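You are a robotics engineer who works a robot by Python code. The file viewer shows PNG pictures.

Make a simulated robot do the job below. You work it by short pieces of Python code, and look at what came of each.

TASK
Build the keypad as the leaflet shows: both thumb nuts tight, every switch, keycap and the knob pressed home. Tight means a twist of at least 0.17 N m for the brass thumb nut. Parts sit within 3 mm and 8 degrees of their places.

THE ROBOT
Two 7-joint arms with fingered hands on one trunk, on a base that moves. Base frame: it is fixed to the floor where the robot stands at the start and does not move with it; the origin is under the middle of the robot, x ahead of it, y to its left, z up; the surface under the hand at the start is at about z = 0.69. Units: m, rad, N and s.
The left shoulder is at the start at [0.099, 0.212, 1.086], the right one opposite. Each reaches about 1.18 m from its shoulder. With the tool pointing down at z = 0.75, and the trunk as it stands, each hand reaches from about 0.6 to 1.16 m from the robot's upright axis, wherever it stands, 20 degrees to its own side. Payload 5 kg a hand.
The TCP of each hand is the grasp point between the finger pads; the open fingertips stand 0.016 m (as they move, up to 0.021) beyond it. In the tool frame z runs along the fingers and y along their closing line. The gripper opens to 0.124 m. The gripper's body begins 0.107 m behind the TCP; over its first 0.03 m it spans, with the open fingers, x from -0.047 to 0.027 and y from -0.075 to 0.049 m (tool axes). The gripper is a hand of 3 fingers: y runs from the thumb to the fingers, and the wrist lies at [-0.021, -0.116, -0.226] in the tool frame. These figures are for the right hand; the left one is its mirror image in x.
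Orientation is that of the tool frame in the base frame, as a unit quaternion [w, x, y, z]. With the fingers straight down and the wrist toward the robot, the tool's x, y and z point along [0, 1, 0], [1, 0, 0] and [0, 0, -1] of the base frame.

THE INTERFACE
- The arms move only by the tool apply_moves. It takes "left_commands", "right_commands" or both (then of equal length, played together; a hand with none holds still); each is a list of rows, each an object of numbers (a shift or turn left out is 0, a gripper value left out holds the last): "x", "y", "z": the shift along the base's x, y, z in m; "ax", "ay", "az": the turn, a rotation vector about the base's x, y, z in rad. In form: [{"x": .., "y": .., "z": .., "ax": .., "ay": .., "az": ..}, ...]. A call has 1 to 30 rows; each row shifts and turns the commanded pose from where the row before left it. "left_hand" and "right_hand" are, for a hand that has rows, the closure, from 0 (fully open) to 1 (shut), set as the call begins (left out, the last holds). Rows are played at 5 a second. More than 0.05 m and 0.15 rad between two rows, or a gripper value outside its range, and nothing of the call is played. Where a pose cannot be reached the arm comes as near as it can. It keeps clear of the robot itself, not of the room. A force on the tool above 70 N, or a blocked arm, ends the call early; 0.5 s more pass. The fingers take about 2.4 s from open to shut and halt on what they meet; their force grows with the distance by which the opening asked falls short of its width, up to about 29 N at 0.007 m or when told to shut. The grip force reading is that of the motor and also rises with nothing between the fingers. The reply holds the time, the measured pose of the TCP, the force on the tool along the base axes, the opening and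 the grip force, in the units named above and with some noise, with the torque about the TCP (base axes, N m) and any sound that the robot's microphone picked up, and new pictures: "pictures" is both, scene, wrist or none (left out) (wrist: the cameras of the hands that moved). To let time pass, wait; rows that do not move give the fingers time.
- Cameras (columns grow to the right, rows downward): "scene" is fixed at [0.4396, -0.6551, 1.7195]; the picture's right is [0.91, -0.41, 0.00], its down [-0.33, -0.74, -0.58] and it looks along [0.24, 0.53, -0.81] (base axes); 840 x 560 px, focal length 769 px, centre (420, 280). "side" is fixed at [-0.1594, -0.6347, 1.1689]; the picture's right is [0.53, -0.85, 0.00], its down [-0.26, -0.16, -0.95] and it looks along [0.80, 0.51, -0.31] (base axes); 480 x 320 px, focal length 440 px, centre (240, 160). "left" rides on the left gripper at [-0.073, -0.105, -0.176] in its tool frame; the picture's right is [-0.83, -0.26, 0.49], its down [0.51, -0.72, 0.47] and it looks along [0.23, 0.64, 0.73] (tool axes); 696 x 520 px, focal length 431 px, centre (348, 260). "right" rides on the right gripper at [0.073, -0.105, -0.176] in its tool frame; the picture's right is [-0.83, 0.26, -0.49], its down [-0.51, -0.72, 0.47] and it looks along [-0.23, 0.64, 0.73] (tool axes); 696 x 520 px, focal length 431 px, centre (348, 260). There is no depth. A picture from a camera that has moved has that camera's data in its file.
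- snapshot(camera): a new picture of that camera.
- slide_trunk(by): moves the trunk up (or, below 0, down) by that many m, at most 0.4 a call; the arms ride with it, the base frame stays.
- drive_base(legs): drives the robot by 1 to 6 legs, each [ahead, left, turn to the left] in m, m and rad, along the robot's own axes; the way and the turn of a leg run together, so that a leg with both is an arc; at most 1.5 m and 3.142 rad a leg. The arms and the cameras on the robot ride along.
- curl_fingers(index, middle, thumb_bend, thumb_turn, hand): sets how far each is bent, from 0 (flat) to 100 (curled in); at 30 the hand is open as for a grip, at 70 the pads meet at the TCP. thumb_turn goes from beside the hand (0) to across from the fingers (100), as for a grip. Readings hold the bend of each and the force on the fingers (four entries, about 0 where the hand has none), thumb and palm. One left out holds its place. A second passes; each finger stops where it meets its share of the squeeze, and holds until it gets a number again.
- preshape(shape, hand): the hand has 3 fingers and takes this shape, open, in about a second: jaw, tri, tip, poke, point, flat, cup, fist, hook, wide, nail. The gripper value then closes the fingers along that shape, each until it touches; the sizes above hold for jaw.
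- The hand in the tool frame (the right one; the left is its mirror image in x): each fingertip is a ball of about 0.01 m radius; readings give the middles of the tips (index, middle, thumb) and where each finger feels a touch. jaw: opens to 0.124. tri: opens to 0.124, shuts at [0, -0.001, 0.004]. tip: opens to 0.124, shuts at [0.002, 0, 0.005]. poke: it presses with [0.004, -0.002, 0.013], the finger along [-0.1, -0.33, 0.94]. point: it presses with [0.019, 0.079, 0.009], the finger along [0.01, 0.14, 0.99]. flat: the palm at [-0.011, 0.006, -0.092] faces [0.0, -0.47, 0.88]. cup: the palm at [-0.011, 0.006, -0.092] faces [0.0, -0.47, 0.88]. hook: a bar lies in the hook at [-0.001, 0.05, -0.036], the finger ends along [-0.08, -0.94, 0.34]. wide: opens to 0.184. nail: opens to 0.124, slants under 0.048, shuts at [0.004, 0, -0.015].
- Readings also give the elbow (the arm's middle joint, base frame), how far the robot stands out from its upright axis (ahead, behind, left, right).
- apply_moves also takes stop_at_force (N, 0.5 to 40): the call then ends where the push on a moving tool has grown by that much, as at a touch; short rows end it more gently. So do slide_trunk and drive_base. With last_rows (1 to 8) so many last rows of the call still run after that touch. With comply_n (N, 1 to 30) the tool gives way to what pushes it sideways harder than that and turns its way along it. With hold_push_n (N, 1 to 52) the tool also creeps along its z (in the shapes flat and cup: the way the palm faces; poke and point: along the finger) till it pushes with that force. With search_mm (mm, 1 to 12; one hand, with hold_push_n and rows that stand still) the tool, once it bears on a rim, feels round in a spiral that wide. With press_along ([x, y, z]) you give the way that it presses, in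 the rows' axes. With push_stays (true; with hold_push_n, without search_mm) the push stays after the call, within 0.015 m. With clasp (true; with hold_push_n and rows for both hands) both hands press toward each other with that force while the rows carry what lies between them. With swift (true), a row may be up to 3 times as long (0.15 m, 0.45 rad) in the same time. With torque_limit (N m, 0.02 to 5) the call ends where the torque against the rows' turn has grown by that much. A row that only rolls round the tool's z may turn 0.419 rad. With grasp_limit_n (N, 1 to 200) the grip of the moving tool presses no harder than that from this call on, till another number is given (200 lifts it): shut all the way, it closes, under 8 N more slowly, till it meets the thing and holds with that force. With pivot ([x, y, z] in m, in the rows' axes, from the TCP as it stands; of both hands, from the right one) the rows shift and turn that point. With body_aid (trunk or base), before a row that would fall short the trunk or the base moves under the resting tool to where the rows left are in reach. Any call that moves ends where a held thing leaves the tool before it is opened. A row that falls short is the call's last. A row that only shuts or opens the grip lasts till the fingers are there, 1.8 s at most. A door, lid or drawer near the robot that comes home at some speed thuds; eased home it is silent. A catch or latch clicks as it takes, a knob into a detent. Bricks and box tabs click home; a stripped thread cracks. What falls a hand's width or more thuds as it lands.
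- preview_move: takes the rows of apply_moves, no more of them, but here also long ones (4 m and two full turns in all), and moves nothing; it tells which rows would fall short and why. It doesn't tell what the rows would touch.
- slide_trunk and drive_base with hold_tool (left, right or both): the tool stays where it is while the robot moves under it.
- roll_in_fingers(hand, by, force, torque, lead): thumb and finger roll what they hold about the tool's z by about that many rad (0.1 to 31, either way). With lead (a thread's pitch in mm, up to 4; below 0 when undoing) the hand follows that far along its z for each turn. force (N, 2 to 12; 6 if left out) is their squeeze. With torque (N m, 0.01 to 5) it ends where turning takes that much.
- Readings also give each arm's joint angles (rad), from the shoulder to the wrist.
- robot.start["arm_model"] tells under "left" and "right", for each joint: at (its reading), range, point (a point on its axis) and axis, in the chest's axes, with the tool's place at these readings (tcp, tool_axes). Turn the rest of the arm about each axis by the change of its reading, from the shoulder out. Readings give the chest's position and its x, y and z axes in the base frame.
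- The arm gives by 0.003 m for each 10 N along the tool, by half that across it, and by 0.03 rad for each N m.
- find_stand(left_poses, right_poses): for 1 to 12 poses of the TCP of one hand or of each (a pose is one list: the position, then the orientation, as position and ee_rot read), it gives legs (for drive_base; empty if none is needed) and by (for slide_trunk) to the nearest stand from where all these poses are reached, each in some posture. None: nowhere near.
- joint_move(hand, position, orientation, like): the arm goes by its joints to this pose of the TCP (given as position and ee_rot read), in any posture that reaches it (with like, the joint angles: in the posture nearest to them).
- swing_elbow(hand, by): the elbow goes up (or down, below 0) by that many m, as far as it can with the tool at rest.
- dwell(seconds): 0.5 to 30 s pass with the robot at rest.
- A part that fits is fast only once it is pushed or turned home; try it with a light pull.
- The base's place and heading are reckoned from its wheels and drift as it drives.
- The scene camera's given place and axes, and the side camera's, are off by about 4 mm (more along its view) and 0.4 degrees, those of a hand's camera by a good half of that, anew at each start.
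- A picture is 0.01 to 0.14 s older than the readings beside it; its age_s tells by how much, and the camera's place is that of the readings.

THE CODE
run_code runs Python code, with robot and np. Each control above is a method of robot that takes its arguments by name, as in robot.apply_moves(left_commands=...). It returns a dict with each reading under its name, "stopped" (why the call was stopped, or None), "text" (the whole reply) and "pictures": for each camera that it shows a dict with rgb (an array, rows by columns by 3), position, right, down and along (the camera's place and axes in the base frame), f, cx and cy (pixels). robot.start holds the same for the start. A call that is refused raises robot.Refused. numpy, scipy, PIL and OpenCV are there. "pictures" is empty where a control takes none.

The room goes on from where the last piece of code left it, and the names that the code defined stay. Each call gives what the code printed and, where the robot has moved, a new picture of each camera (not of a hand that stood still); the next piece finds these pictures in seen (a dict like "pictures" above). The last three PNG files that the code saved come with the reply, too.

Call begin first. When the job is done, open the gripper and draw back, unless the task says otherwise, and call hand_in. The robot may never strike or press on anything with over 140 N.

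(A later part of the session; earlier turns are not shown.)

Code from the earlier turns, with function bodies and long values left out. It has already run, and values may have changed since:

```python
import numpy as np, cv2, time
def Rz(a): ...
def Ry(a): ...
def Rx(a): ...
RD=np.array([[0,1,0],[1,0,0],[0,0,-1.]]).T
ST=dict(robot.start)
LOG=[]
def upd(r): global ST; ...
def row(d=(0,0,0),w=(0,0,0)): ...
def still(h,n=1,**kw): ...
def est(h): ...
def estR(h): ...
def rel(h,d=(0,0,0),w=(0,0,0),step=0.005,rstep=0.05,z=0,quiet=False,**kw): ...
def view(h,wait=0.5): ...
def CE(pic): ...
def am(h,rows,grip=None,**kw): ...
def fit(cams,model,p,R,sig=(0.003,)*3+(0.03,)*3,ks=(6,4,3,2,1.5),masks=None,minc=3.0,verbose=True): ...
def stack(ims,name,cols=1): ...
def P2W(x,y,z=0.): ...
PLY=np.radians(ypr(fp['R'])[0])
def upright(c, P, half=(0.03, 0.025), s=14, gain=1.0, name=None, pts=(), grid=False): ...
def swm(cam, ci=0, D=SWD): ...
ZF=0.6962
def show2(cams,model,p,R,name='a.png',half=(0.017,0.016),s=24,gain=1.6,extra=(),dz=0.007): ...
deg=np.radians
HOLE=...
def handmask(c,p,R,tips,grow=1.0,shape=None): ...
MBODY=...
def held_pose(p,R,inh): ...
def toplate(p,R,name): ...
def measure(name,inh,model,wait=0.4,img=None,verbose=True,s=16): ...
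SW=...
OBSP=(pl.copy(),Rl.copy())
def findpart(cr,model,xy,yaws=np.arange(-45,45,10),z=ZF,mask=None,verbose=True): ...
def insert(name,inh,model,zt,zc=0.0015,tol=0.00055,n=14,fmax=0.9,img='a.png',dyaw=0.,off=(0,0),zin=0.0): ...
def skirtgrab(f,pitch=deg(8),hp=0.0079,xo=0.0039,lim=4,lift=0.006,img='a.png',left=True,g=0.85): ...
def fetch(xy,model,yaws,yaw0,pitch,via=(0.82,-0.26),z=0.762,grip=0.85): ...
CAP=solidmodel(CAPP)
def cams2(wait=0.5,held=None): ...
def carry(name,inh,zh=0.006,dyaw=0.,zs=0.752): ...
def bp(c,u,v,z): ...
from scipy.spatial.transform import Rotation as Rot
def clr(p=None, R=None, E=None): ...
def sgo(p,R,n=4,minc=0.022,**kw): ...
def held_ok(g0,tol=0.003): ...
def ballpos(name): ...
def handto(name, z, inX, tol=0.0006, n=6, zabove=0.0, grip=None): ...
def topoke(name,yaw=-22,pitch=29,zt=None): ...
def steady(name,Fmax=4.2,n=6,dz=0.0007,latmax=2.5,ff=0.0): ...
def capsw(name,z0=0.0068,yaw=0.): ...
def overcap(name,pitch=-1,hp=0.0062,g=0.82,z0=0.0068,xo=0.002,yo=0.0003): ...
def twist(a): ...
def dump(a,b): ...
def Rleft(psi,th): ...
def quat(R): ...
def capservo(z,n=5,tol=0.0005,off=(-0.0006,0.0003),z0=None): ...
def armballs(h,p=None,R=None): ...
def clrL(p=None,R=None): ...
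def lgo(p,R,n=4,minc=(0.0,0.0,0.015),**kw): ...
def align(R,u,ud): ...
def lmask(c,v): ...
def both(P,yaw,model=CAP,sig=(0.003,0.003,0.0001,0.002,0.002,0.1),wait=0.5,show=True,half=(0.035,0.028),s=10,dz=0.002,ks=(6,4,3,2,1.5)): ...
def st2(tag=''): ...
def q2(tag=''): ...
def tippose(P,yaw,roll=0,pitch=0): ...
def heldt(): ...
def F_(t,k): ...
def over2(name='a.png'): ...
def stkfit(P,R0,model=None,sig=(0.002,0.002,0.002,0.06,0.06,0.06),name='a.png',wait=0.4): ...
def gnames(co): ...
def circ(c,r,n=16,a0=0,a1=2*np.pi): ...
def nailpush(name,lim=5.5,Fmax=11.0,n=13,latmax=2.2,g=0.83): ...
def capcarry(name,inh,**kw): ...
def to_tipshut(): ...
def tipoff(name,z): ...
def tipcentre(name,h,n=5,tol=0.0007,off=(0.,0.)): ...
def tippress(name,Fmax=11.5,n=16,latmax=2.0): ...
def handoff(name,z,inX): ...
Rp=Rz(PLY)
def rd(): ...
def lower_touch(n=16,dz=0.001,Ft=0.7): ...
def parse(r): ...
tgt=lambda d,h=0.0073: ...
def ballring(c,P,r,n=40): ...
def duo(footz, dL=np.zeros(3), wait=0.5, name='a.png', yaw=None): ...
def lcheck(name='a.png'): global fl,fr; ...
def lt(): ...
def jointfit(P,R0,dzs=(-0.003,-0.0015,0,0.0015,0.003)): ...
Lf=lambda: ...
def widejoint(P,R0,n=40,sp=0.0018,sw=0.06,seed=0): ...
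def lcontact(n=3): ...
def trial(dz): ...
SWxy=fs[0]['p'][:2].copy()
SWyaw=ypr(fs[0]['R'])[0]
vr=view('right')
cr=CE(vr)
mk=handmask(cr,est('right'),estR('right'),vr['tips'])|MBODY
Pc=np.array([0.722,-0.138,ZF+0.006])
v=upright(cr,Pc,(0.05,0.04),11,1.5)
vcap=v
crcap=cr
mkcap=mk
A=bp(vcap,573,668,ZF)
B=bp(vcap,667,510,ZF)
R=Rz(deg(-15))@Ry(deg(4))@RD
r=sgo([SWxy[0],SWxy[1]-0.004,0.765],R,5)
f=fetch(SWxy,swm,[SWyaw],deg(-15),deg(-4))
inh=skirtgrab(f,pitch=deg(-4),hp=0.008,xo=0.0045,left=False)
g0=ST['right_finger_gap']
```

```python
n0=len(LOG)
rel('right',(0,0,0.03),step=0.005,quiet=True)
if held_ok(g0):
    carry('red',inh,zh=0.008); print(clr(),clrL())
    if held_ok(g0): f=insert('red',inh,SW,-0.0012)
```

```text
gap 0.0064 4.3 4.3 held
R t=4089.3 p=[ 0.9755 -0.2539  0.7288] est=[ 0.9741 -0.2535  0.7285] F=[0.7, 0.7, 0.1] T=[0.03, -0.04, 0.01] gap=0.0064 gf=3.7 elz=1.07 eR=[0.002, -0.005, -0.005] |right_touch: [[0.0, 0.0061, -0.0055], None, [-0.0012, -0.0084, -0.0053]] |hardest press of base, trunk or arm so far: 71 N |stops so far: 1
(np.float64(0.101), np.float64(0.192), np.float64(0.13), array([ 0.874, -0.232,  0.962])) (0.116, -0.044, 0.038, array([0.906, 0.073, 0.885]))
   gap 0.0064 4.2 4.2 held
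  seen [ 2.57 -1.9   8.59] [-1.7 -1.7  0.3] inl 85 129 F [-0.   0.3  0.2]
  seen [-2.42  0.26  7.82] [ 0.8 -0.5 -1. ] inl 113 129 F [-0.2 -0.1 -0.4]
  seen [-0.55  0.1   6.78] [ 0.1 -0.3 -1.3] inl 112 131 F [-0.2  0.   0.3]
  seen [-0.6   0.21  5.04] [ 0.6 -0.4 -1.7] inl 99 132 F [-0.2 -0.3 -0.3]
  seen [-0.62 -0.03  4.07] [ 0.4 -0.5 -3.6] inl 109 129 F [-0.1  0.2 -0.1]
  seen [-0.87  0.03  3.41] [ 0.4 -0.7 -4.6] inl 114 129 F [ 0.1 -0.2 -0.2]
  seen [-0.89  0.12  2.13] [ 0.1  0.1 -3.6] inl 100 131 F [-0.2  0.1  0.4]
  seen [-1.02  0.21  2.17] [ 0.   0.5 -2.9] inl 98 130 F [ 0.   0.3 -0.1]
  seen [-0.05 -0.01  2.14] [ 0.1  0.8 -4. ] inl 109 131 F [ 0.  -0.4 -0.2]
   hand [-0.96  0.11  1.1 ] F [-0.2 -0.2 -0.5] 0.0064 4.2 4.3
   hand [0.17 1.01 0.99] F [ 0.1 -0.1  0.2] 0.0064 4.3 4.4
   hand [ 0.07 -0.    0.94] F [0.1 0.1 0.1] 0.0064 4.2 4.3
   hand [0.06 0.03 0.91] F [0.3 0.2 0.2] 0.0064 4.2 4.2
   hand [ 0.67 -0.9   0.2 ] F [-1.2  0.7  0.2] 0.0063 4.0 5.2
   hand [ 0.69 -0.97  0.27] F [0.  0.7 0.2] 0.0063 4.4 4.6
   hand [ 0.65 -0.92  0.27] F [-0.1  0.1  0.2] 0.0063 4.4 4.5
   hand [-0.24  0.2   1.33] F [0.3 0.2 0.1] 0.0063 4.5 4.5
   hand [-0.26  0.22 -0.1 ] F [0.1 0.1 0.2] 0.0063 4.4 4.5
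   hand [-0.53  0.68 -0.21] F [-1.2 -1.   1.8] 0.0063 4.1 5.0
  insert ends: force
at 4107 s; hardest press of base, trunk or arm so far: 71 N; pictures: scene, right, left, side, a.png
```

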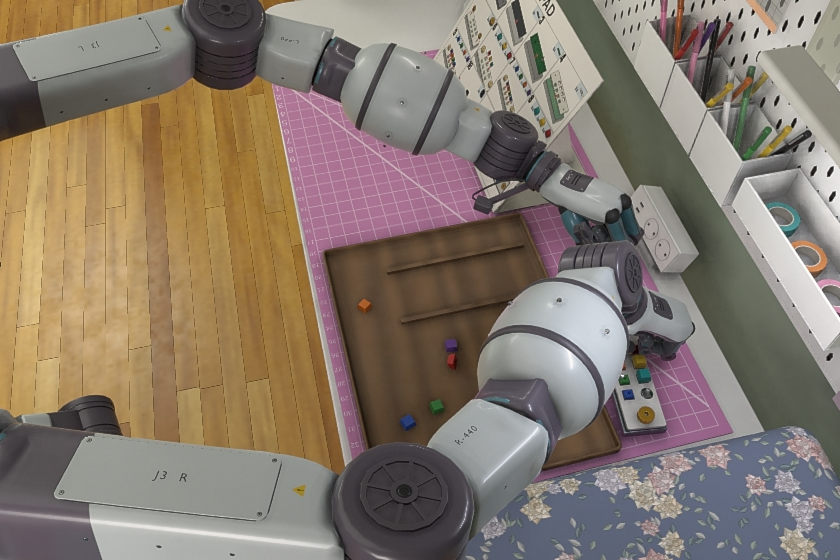

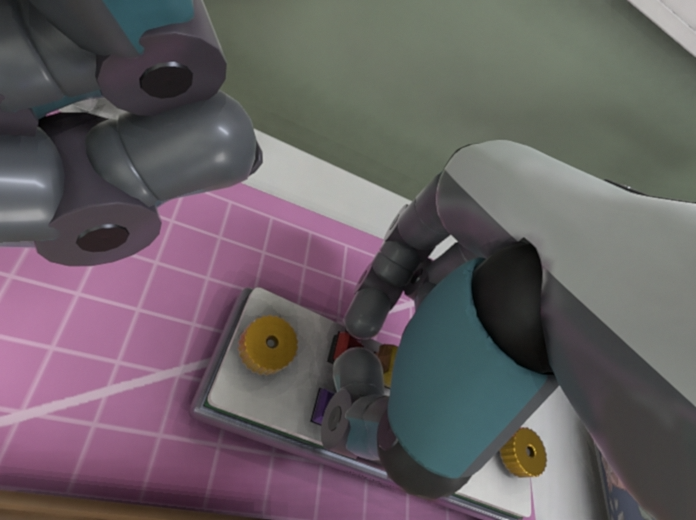

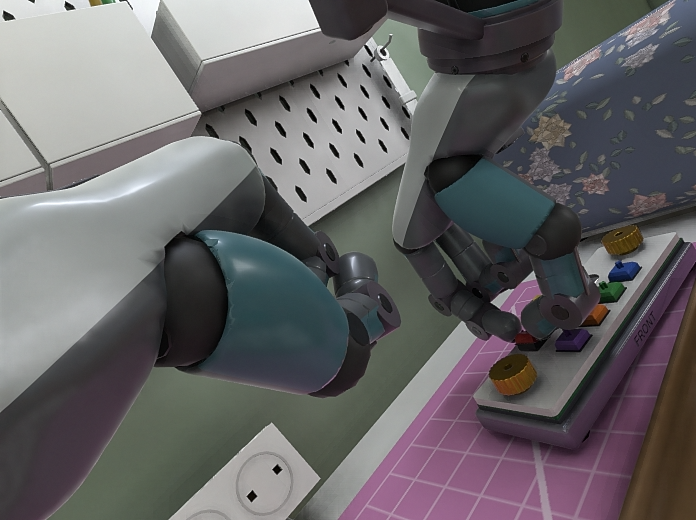

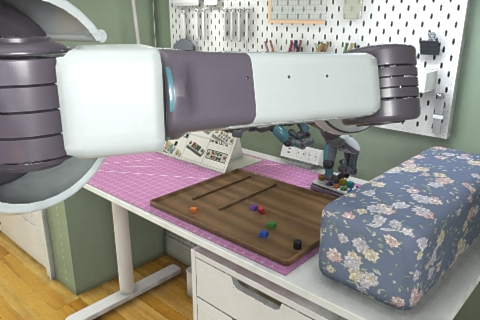

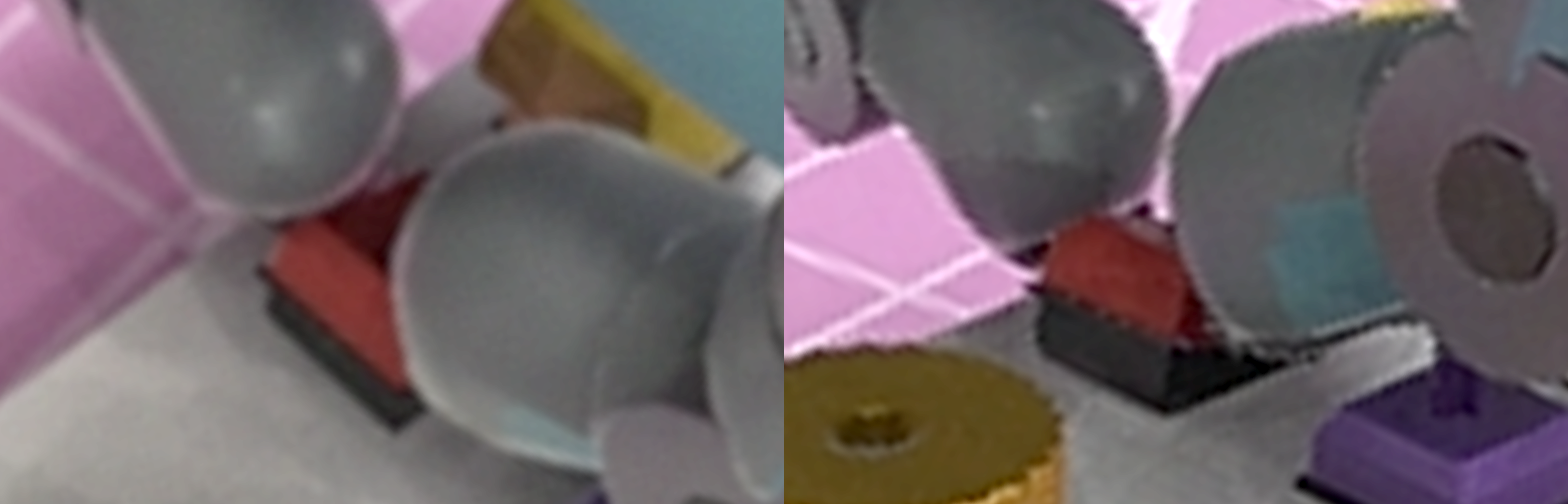

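```python
f=measure('red',inh,SW,wait=0.6,img='a.png',s=18); print(np.round(Rp.T@ST['right_mean force'],1),ST['right_touch'],ST['right_finger forces'])
```

```text
by hand [-0.52  0.7  -0.19] [ 0.1  0.8 -3.9] | seen [-0.91  0.82 -0.31] [-0.2  0.2 -1.2] inl 75 124 plate inl [159, 330] F [-2.13, -1.28, 1.87]
[-1.6 -1.9  1.9] [[0.0044, 0.0041, -0.0057], None, [0.0061, -0.0089, -0.0063]] [4.2, 0.0, 0.0, 0.1, 5.0, 0.0]
at 4108 s; hardest press of base, trunk or arm so far: 71 N; pictures: scene, side, a.png
```

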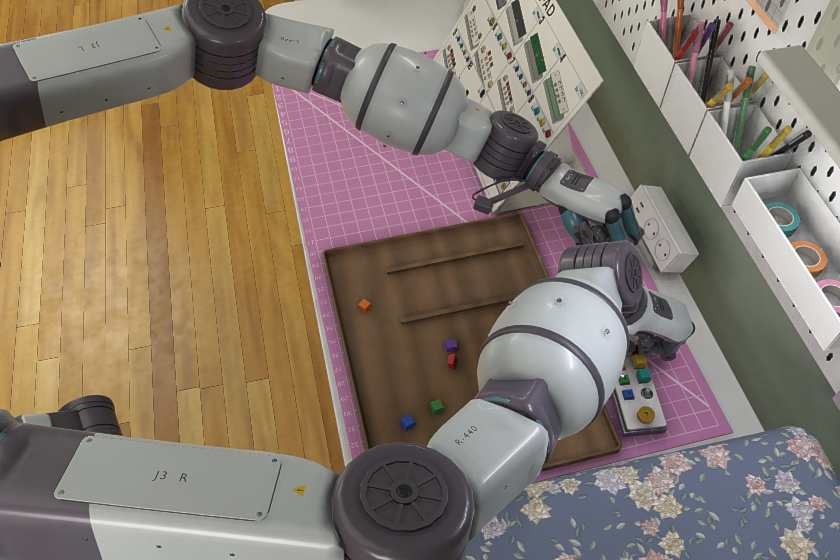

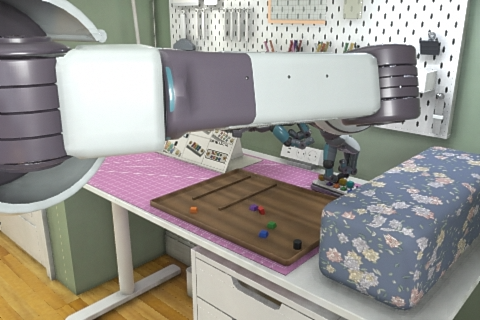

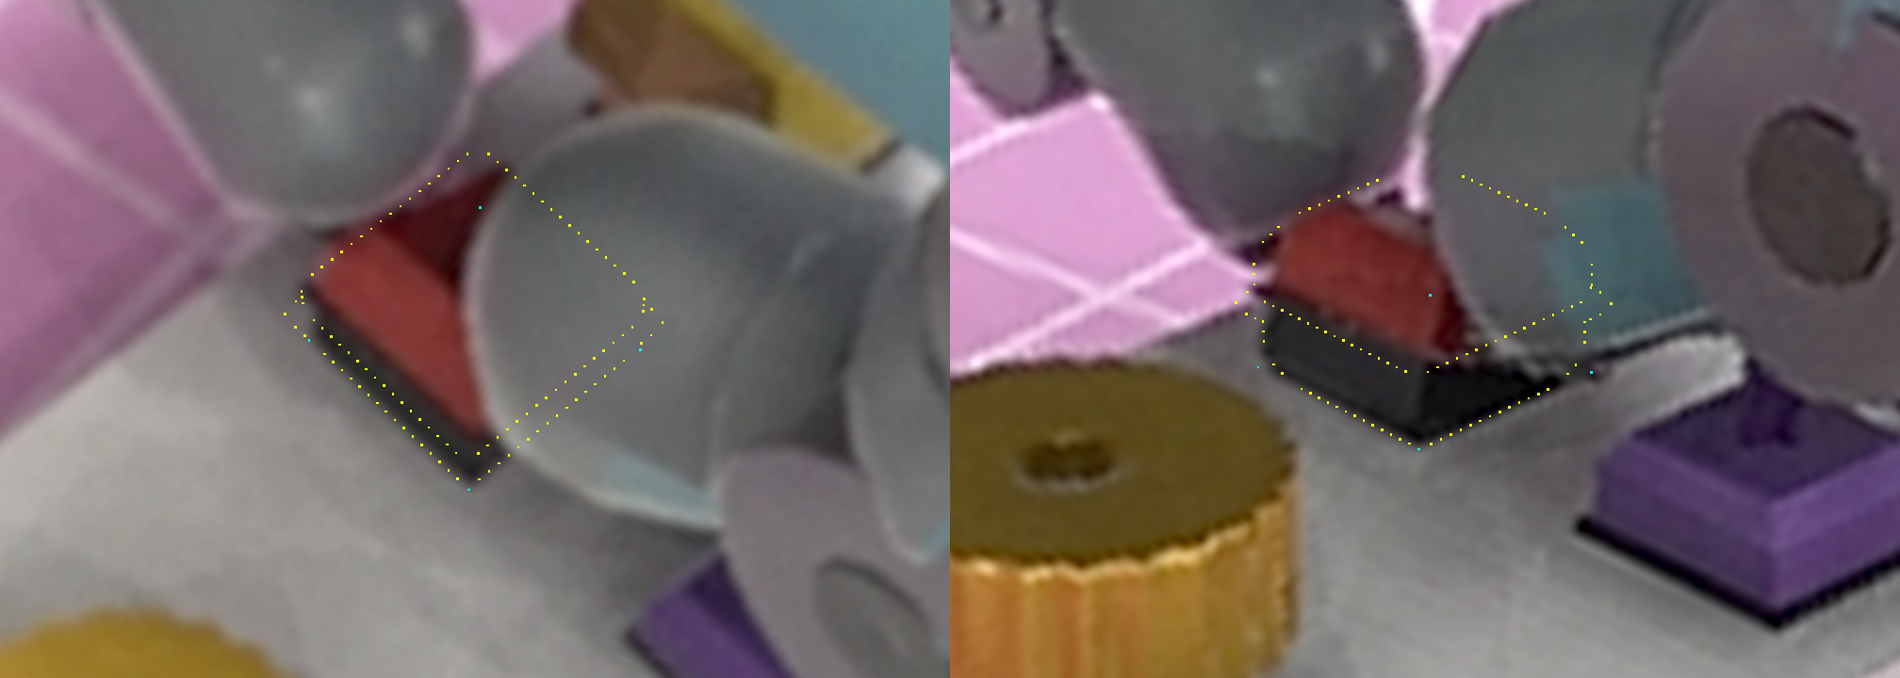

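```python
tg=P2W(*HOLE['red'])
for j in range(9):
    F=Rp.T@np.array(ST['right_mean force'])
    lat=np.clip(F[:2]*0.00045*(np.abs(F[:2])>0.55),-0.0007,0.0007)
    dz=0.0004 if F[2]>1.5 else (0 if (F[2]>0.8 or np.linalg.norm(F[:2])>1.0) else -0.0007)
    am('right',[row(Rp@np.array([*lat,dz]))]); cams,masks,pt,Rt=cams2(0.6,tg); eh=Rp.T@(held_pose(pt,Rt,inh)[0]-tg); F=Rp.T@np.array(ST['right_mean force'])
    print('   hand',np.round(eh*1000,2),'F',np.round(F,1),ST['right_finger_gap'],ST['right_finger forces'][0],ST['right_finger forces'][4],ST['right_touch'][2])
    if eh[2]<-0.0009 and np.linalg.norm(F[:2])<1.0: break
    if abs(ST['right_finger_gap']-g0)>0.003: break
f=measure('red',inh,SW,wait=0.6,img='a.png',s=18)
```

```text
hand [-0.58  0.65 -0.13] F [-0.3 -0.3  0.2] 0.0062 4.1 4.1 [0.0061, -0.009, -0.0063]
   hand [-0.59  0.63 -0.19] F [ 0.1 -0.5  1.9] 0.0063 4.9 4.2 [0.007, -0.0097, -0.0059]
   hand [-0.71  0.8  -0.3 ] F [0.4 0.1 1.6] 0.0065 4.4 4.3 [0.0063, -0.009, -0.0055]
   hand [-1.25  0.93 -0.05] F [2.3 0.5 0.7] 0.0066 5.3 2.9 [0.0062, -0.009, -0.005]
   hand [-1.19  0.94 -0.06] F [0.9 0.3 0.4] 0.0065 4.2 3.4 [0.0058, -0.0088, -0.0058]
   hand [-1.18  0.93 -0.05] F [ 0.7 -0.  -0. ] 0.0065 3.8 3.4 [0.0061, -0.0092, -0.0059]
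   hand [-1.11  0.75 -0.15] F [ 0.4 -0.1  3.4] 0.0065 5.2 4.7 [0.0068, -0.0088, -0.0054]
   hand [-0.9   0.66 -0.17] F [-1.7  1.3  3.4] 0.0066 3.6 5.6 [0.0061, -0.0088, -0.0059]
   hand [-0.96  0.67 -0.19] F [-0.3  0.3  2.3] 0.0065 4.4 4.2 [0.0065, -0.0095, -0.0061]
  by hand [-0.96  0.67 -0.22] [ 0.1  0.8 -3.9] | seen [-0.85  0.76 -0.36] [ 0.2  0.3 -2.1] inl 77 131 plate inl [163, 340] F [0.48, 0.48, 2.36]
at 4117 s; hardest press of base, trunk or arm so far: 71 N; pictures: scene, side, a.png
```

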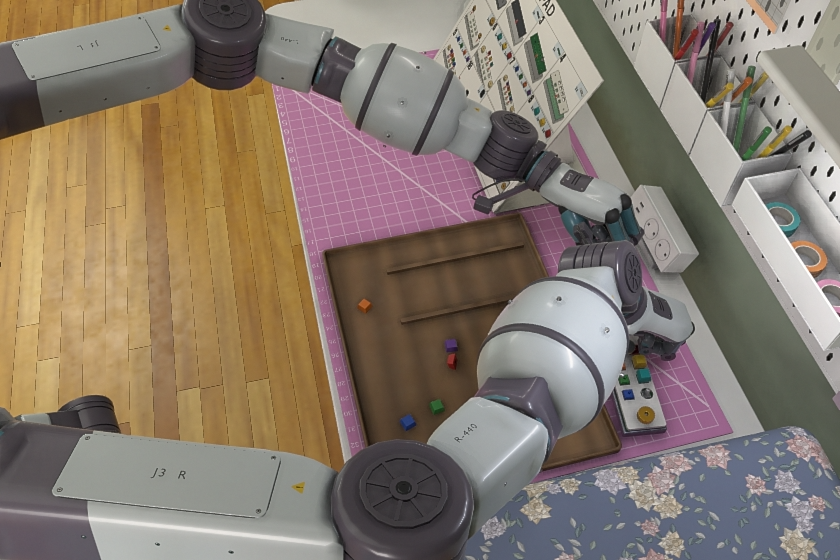

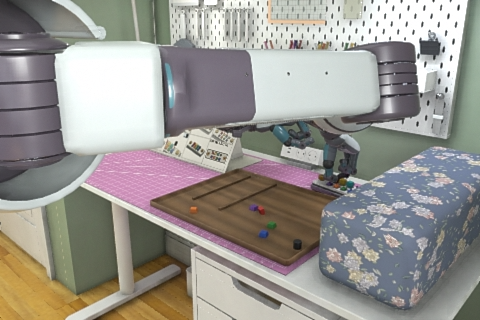

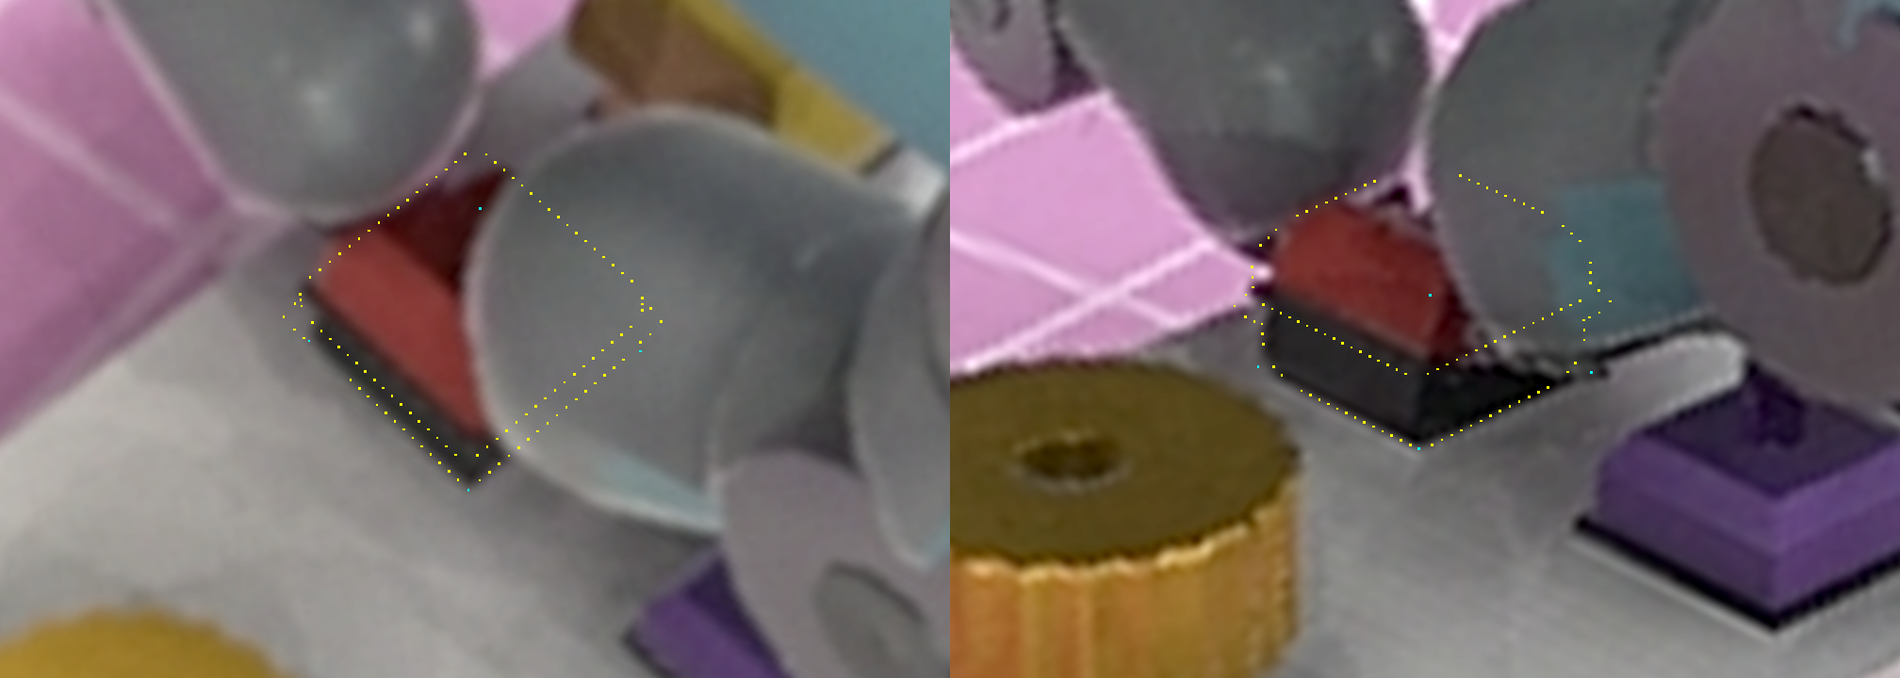

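```python
am('right',[row((0,0,0.0015)),row((0,0,0.0015)),row()])
def wmeasure(name,inh,model,n=24,sp=0.0008,sw=0.05,hc=0.006,seed=0,s=18):
    cams,masks,pt,Rt=cams2(0.6,held_pose(est('right'),estR('right'),inh)[0]); p,R=held_pose(pt,Rt,inh); rs=np.random.RandomState(seed); out=[]; cc=p+R@[0,0,hc]
    for i in range(n):
        R1=Rot.from_rotvec(rs.randn(3)*sw).as_matrix()@R; p1=cc+rs.randn(3)*sp-R1@[0,0,hc]
        try: out.append(fit(cams,model,p1,R1,sig=(0.001,0.001,0.001,0.07,0.07,0.07),masks=masks,ks=(3,2,1.5),verbose=False))
        except Exception: pass
    out.sort(key=lambda f:-(f['inl']-0.5*(f['n']-f['inl'])))
    print('  by hand',*toplate(p,R,name))
    for f in out[:3]: print('  seen',*toplate(f['p'],f['R'],name),f['inl'],f['n'])
    f=out[0]; f['cams']=cams; f['pt']=pt; f['Rt']=Rt
    hp=np.array([P2W(HOLE[name][0]+a*0.007,HOLE[name][1]+b*0.007) for a in (-1,1) for b in (-1,1)])
    show2(cams,model,f['p'],f['R'],name='a.png',half=(0.026,0.018),s=s,gain=1.5,extra=[hp],dz=0.003); return f
f=wmeasure('red',inh,SW); print(ST['right_mean force'],ST['right_touch'])
```

```text
by hand [-1.04  1.21  1.34] [ 0.1  0.8 -4. ]
  seen [-0.12  1.46 -0.51] [ 2.8 -2.1  6.6] 108 160
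  seen [-0.73  0.48 -0.47] [-0.3  1.2 -3.5] 91 149
  seen [-2.72  1.48  0.97] [ 0.3 -0.2  1.3] 89 145
[-1.0, -1.3, -1.48] [[0.0066, 0.0054, -0.0056], None, [0.0084, -0.0091, -0.006]]
at 4118 s; hardest press of base, trunk or arm so far: 71 N; pictures: scene, side, a.png
```

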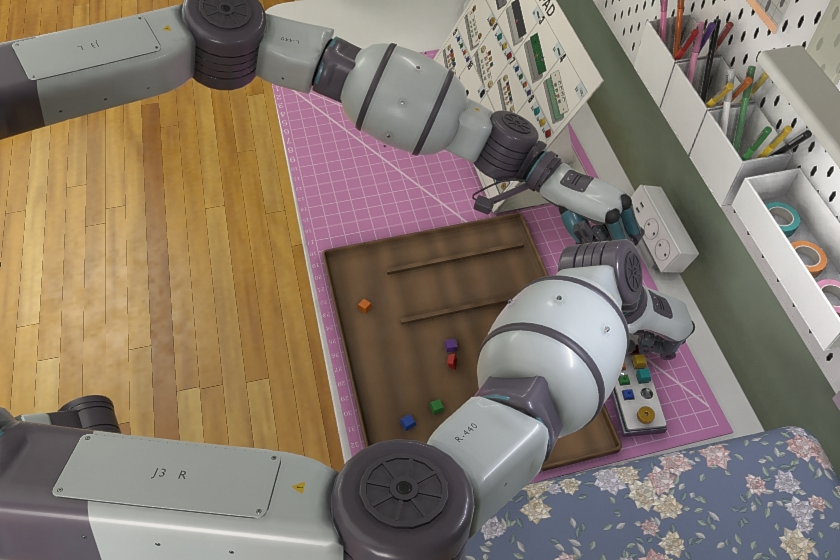

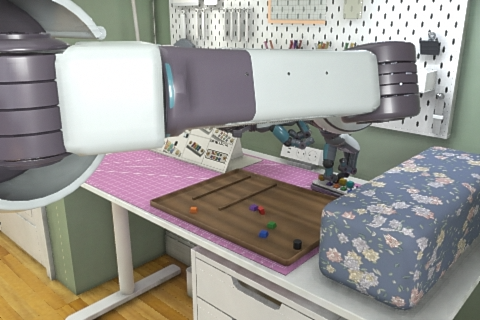

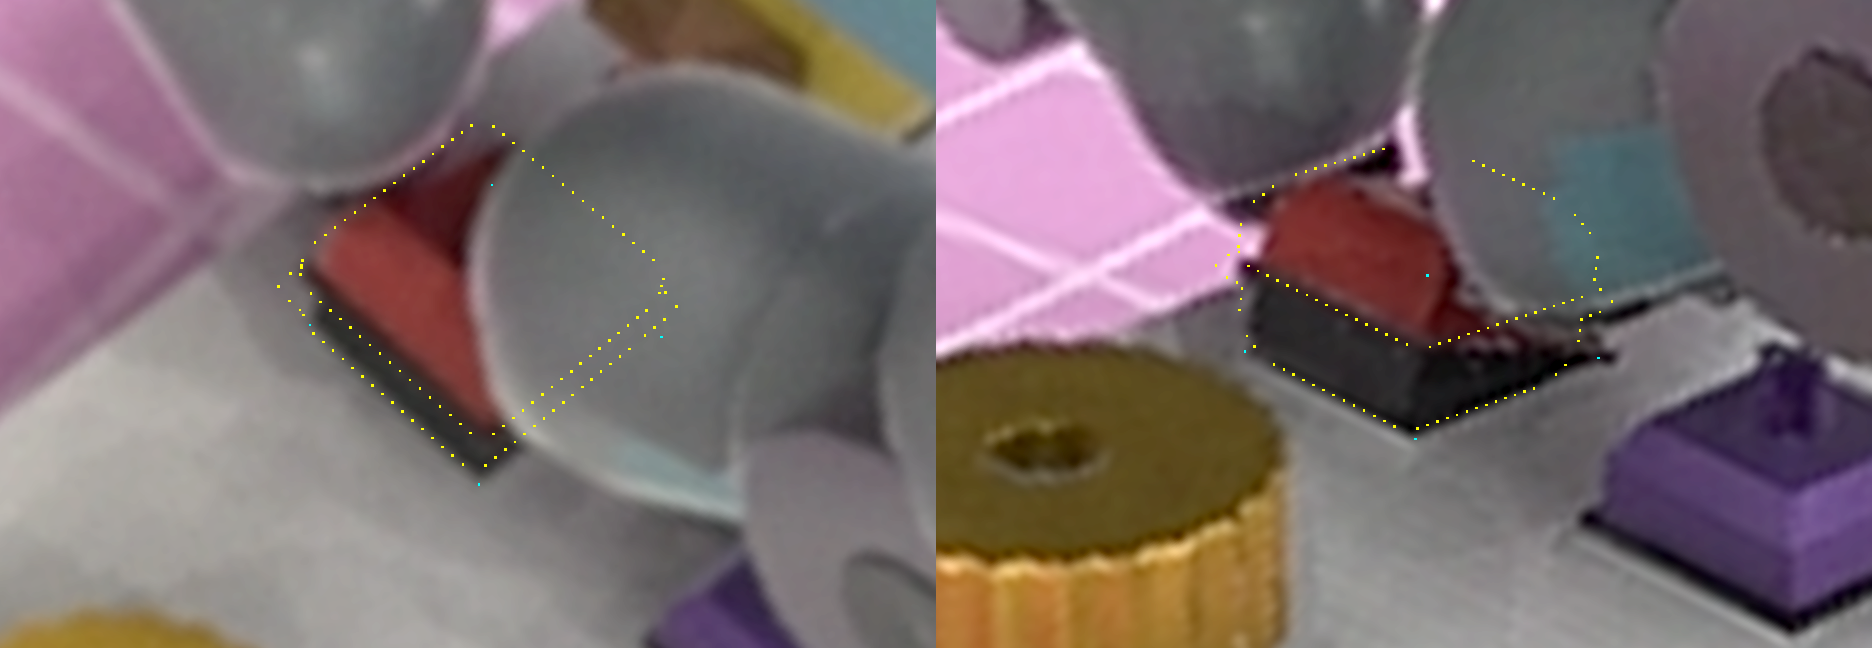

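```python
cams,masks,pt,Rt=cams2(0.5,tg); out=[]; rs=np.random.RandomState(0)
for roll in (10,15,20,25,30):
    for i in range(8):
        R1=Rz(PLY)@Rx(deg(roll))@Rot.from_rotvec(rs.randn(3)*0.04).as_matrix(); p1=P2W(*HOLE['red'],0.0035)+Rp@np.array([0,-0.0005,0])+rs.randn(3)*0.001-R1@[0,0,0.005]
        out.append(fit(cams,SW,p1,R1,sig=(0.001,0.001,0.001,0.07,0.07,0.07),masks=masks,ks=(3,2,1.5),verbose=False))
out.sort(key=lambda f:-(f['inl']-0.5*(f['n']-f['inl'])))
for f in out[:5]: print('  seen',*toplate(f['p'],f['R'],'red'),f['inl'],f['n'])
f=out[0]; hp=np.array([P2W(HOLE['red'][0]+a*0.007,HOLE['red'][1]+b*0.007) for a in (-1,1) for b in (-1,1)])
show2(cams,SW,f['p'],f['R'],name='a.png',half=(0.02,0.016),s=23,gain=2.2,extra=[hp],dz=0.003)
print(ST['right_mean force'])
```

```text
seen [-0.08  1.69 -2.2 ] [ 1.  -0.4 19.8] 134 164
  seen [-0.17  1.6  -2.2 ] [ 0.6  0.5 19.1] 130 163
  seen [-0.19  1.6  -2.19] [ 0.2  1.1 19.1] 129 162
  seen [-0.07  1.51 -2.15] [ 0.5 -0.1 18.3] 129 164
  seen [-0.04  1.53 -2.15] [ 0.   0.5 18.5] 129 164
[-1.32, -0.77, -1.09]
at 4119 s; hardest press of base, trunk or arm so far: 71 N; pictures: scene, side, a.png
```

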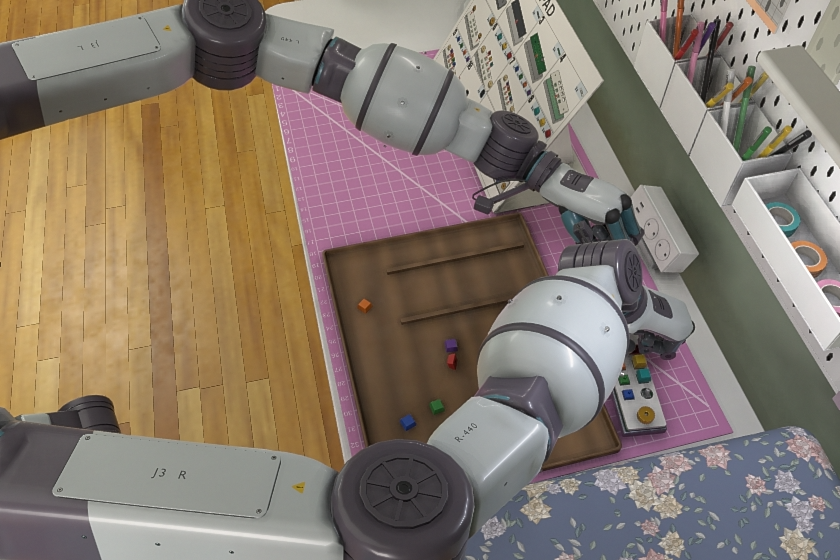

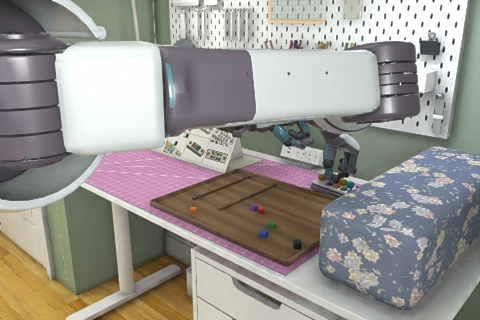

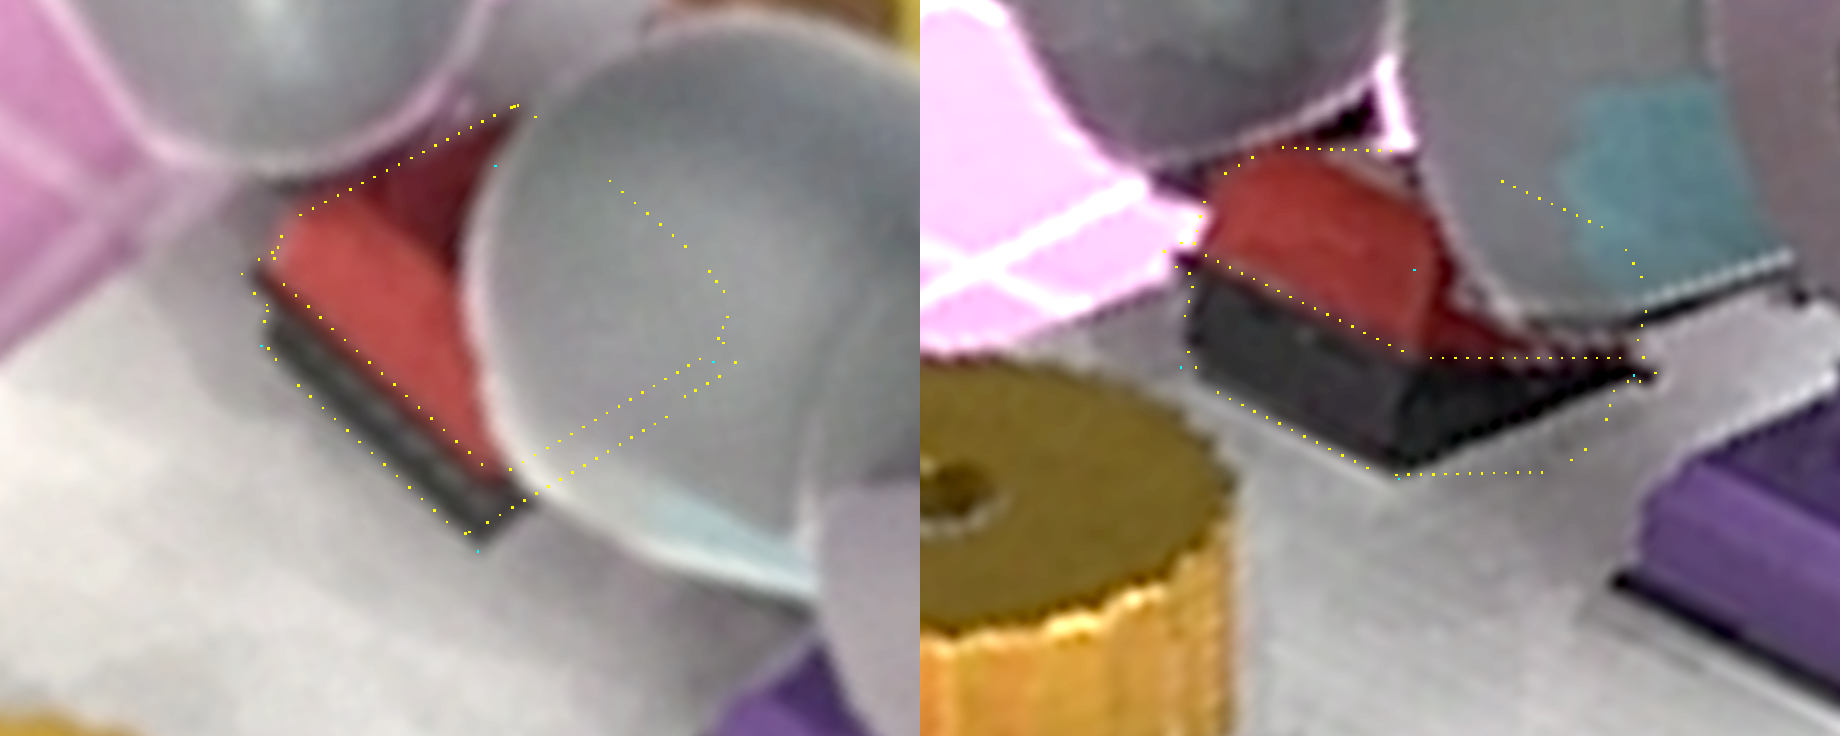

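```python
fcur=f
def track(show=False):
    global fcur
    cams,masks,pt,Rt=cams2(0.6,tg); out=[]; rs=np.random.RandomState(1); cc=fcur['p']+fcur['R']@[0,0,0.005]
    for dr in (0,-5,-10,-15,5):
        for i in range(3):
            R1=Rp@Rx(deg(dr))@Rp.T@fcur['R']; p1=cc+rs.randn(3)*0.0006*(i>0)+[0,0,dr*0.00012]-R1@[0,0,0.005]
            out.append(fit(cams,SW,p1,R1,sig=(0.001,0.001,0.001,0.07,0.07,0.07),masks=masks,ks=(3,2,1.5),verbose=False))
    out.sort(key=lambda f:-(f['inl']-0.5*(f['n']-f['inl']))); fcur=f=out[0]; eh=Rp.T@(held_pose(pt,Rt,inh)[0]-tg); F=Rp.T@np.array(ST['right_mean force'])
    e=Rp.T@(f['p']+f['R']@[0,0.007,0]-tg)
    print('  seen',*toplate(f['p'],f['R'],'red'),f['inl'],f['n'],'+y edge',np.round(e[1:]*1000,1),'hand',np.round(eh*1000,1),'F',np.round(F,1),ST['right_finger forces'][0],ST['right_finger forces'][4])
    if show: show2(cams,SW,f['p'],f['R'],name='a.png',half=(0.02,0.016),s=23,gain=2.2,extra=[hp],dz=0.003)
    return F
am('right',[row(Rp@np.array([-0.0003,-0.0007,-0.0006]))]); F=track()
am('right',[row(Rp@np.array([np.clip(F[0]*0.0003,-0.0004,0.0004),-0.0008,0]))]); F=track(True)
```

```text
seen [-0.36  1.72 -1.96] [ 1.4 -1.3 19.3] 135 165 +y edge [8.3 0.3] hand [-1.1  0.9  1.4] F [-0.1  1.2 -0.7] 3.1 3.2
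  seen [-0.68  1.64 -1.48] [ 1.7 -0.9 16.5] 138 167 +y edge [8.3 0.5] hand [-1.6  0.4  1.6] F [1.7 2.1 0.3] 4.4 2.5
at 4121 s; hardest press of base, trunk or arm so far: 71 N; pictures: scene, side, a.png
```

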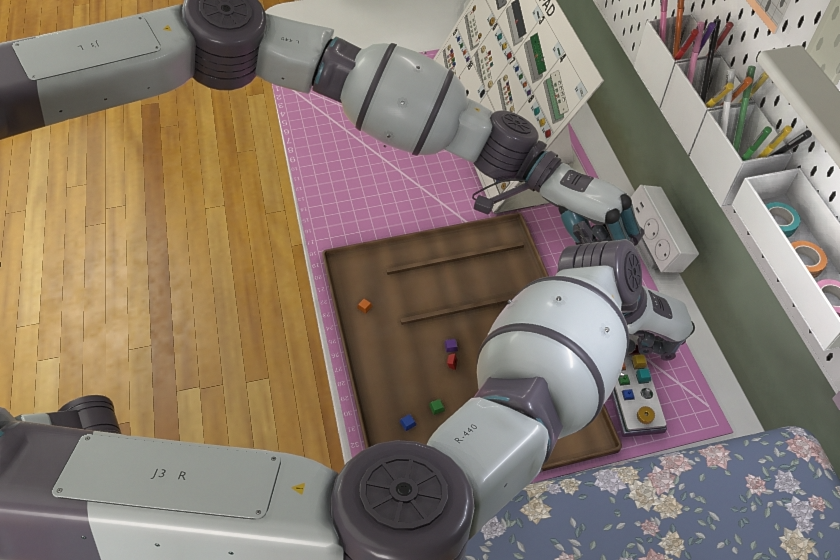

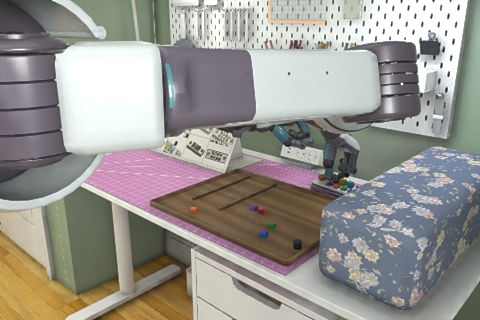

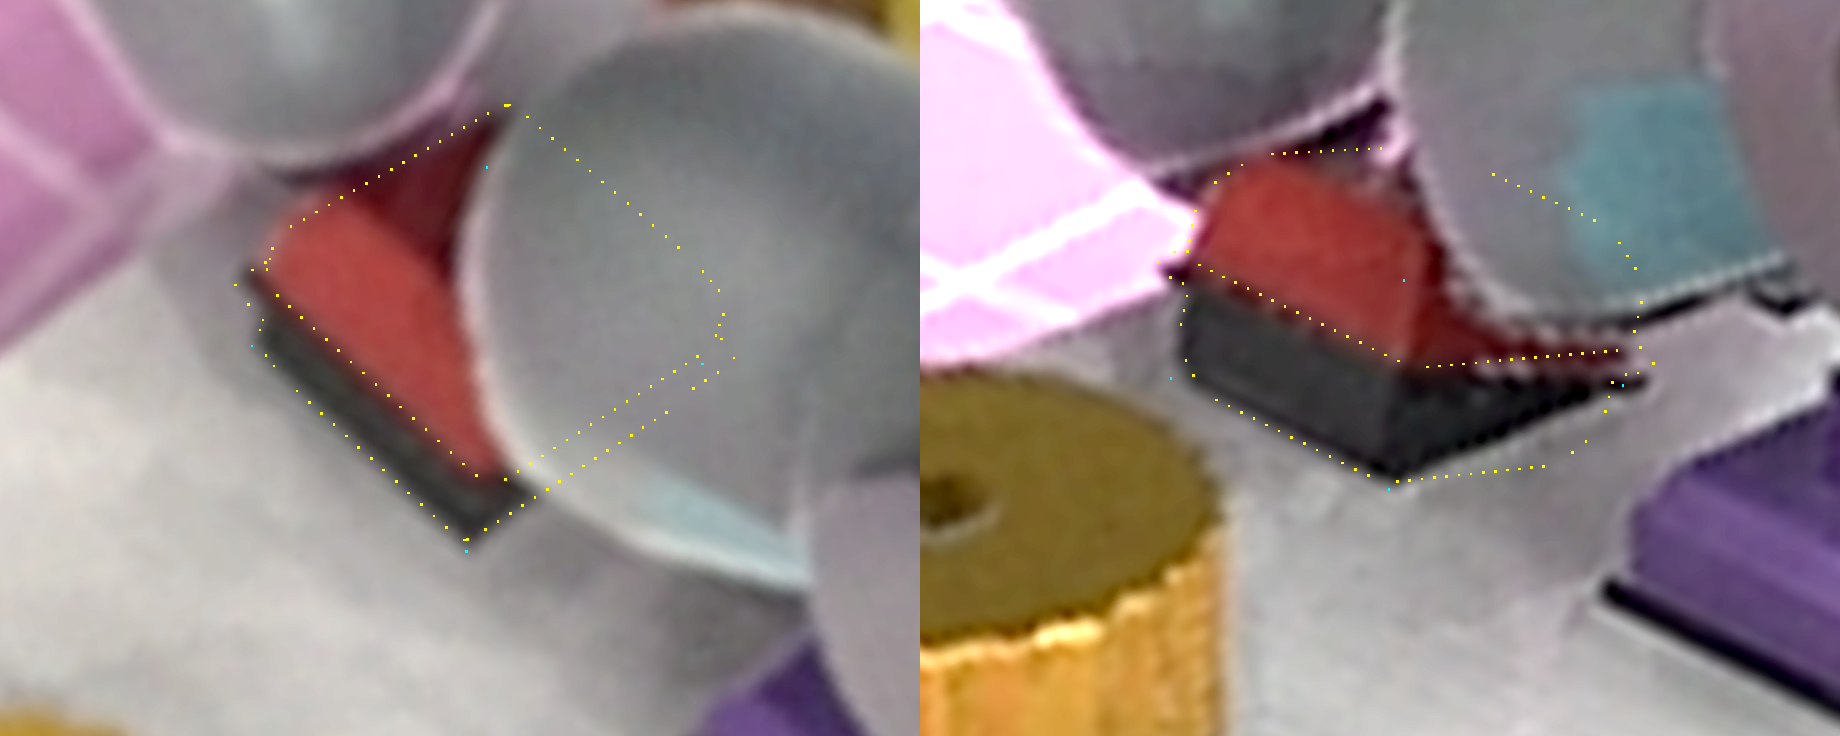

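```python
for j in range(8):
    F=Rp.T@np.array(ST['right_mean force'])
    lat=np.clip(F[:2]*0.0004*(np.abs(F[:2])>0.55),-0.0008,0.0008)
    am('right',[row(Rp@np.array([*lat,0.001 if np.linalg.norm(F[:2])<1.5 else 0.0]))])
    fcur=dict(fcur); fcur['p']=fcur['p']+[0,0,0.0007]; F=track(j%2==1)
    if min(ST['right_finger forces'][0],ST['right_finger forces'][4])<1 or F[2]<-2.5: break
    if (Rp.T@(fcur['p']+fcur['R']@[0,-0.007,0]-tg))[2]>0.0008: break
F=track(True)
```

```text
seen [-0.33  1.72 -2.09] [ 0.9 -1.7 19.4] 138 164 +y edge [8.3 0.2] hand [-1.   0.6  1.7] F [-2.1 -1.2  0.2] 2.1 4.4
  seen [-0.48  1.38 -1.88] [ 0.9  0.9 16.2] 146 167 +y edge [8.1 0.1] hand [-1.1  0.6  1.7] F [-0.8 -0.2  0.1] 2.9 3.5
  seen [-0.39  1.57 -1.93] [ 0.4  0.9 17.6] 144 163 +y edge [8.2 0.2] hand [-0.5  0.5  2.9] F [ 2.  -0.6  0.5] 2.4 0.4
  seen [-0.34  1.63 -2.25] [ 1.  -0.1 19. ] 138 163 +y edge [8.2 0. ] hand [-0.5  0.5  3.4] F [ 2.5 -0.6  1.5] 3.6 0.5
at 4125 s; hardest press of base, trunk or arm so far: 71 N; pictures: scene, right, side, a.png
```

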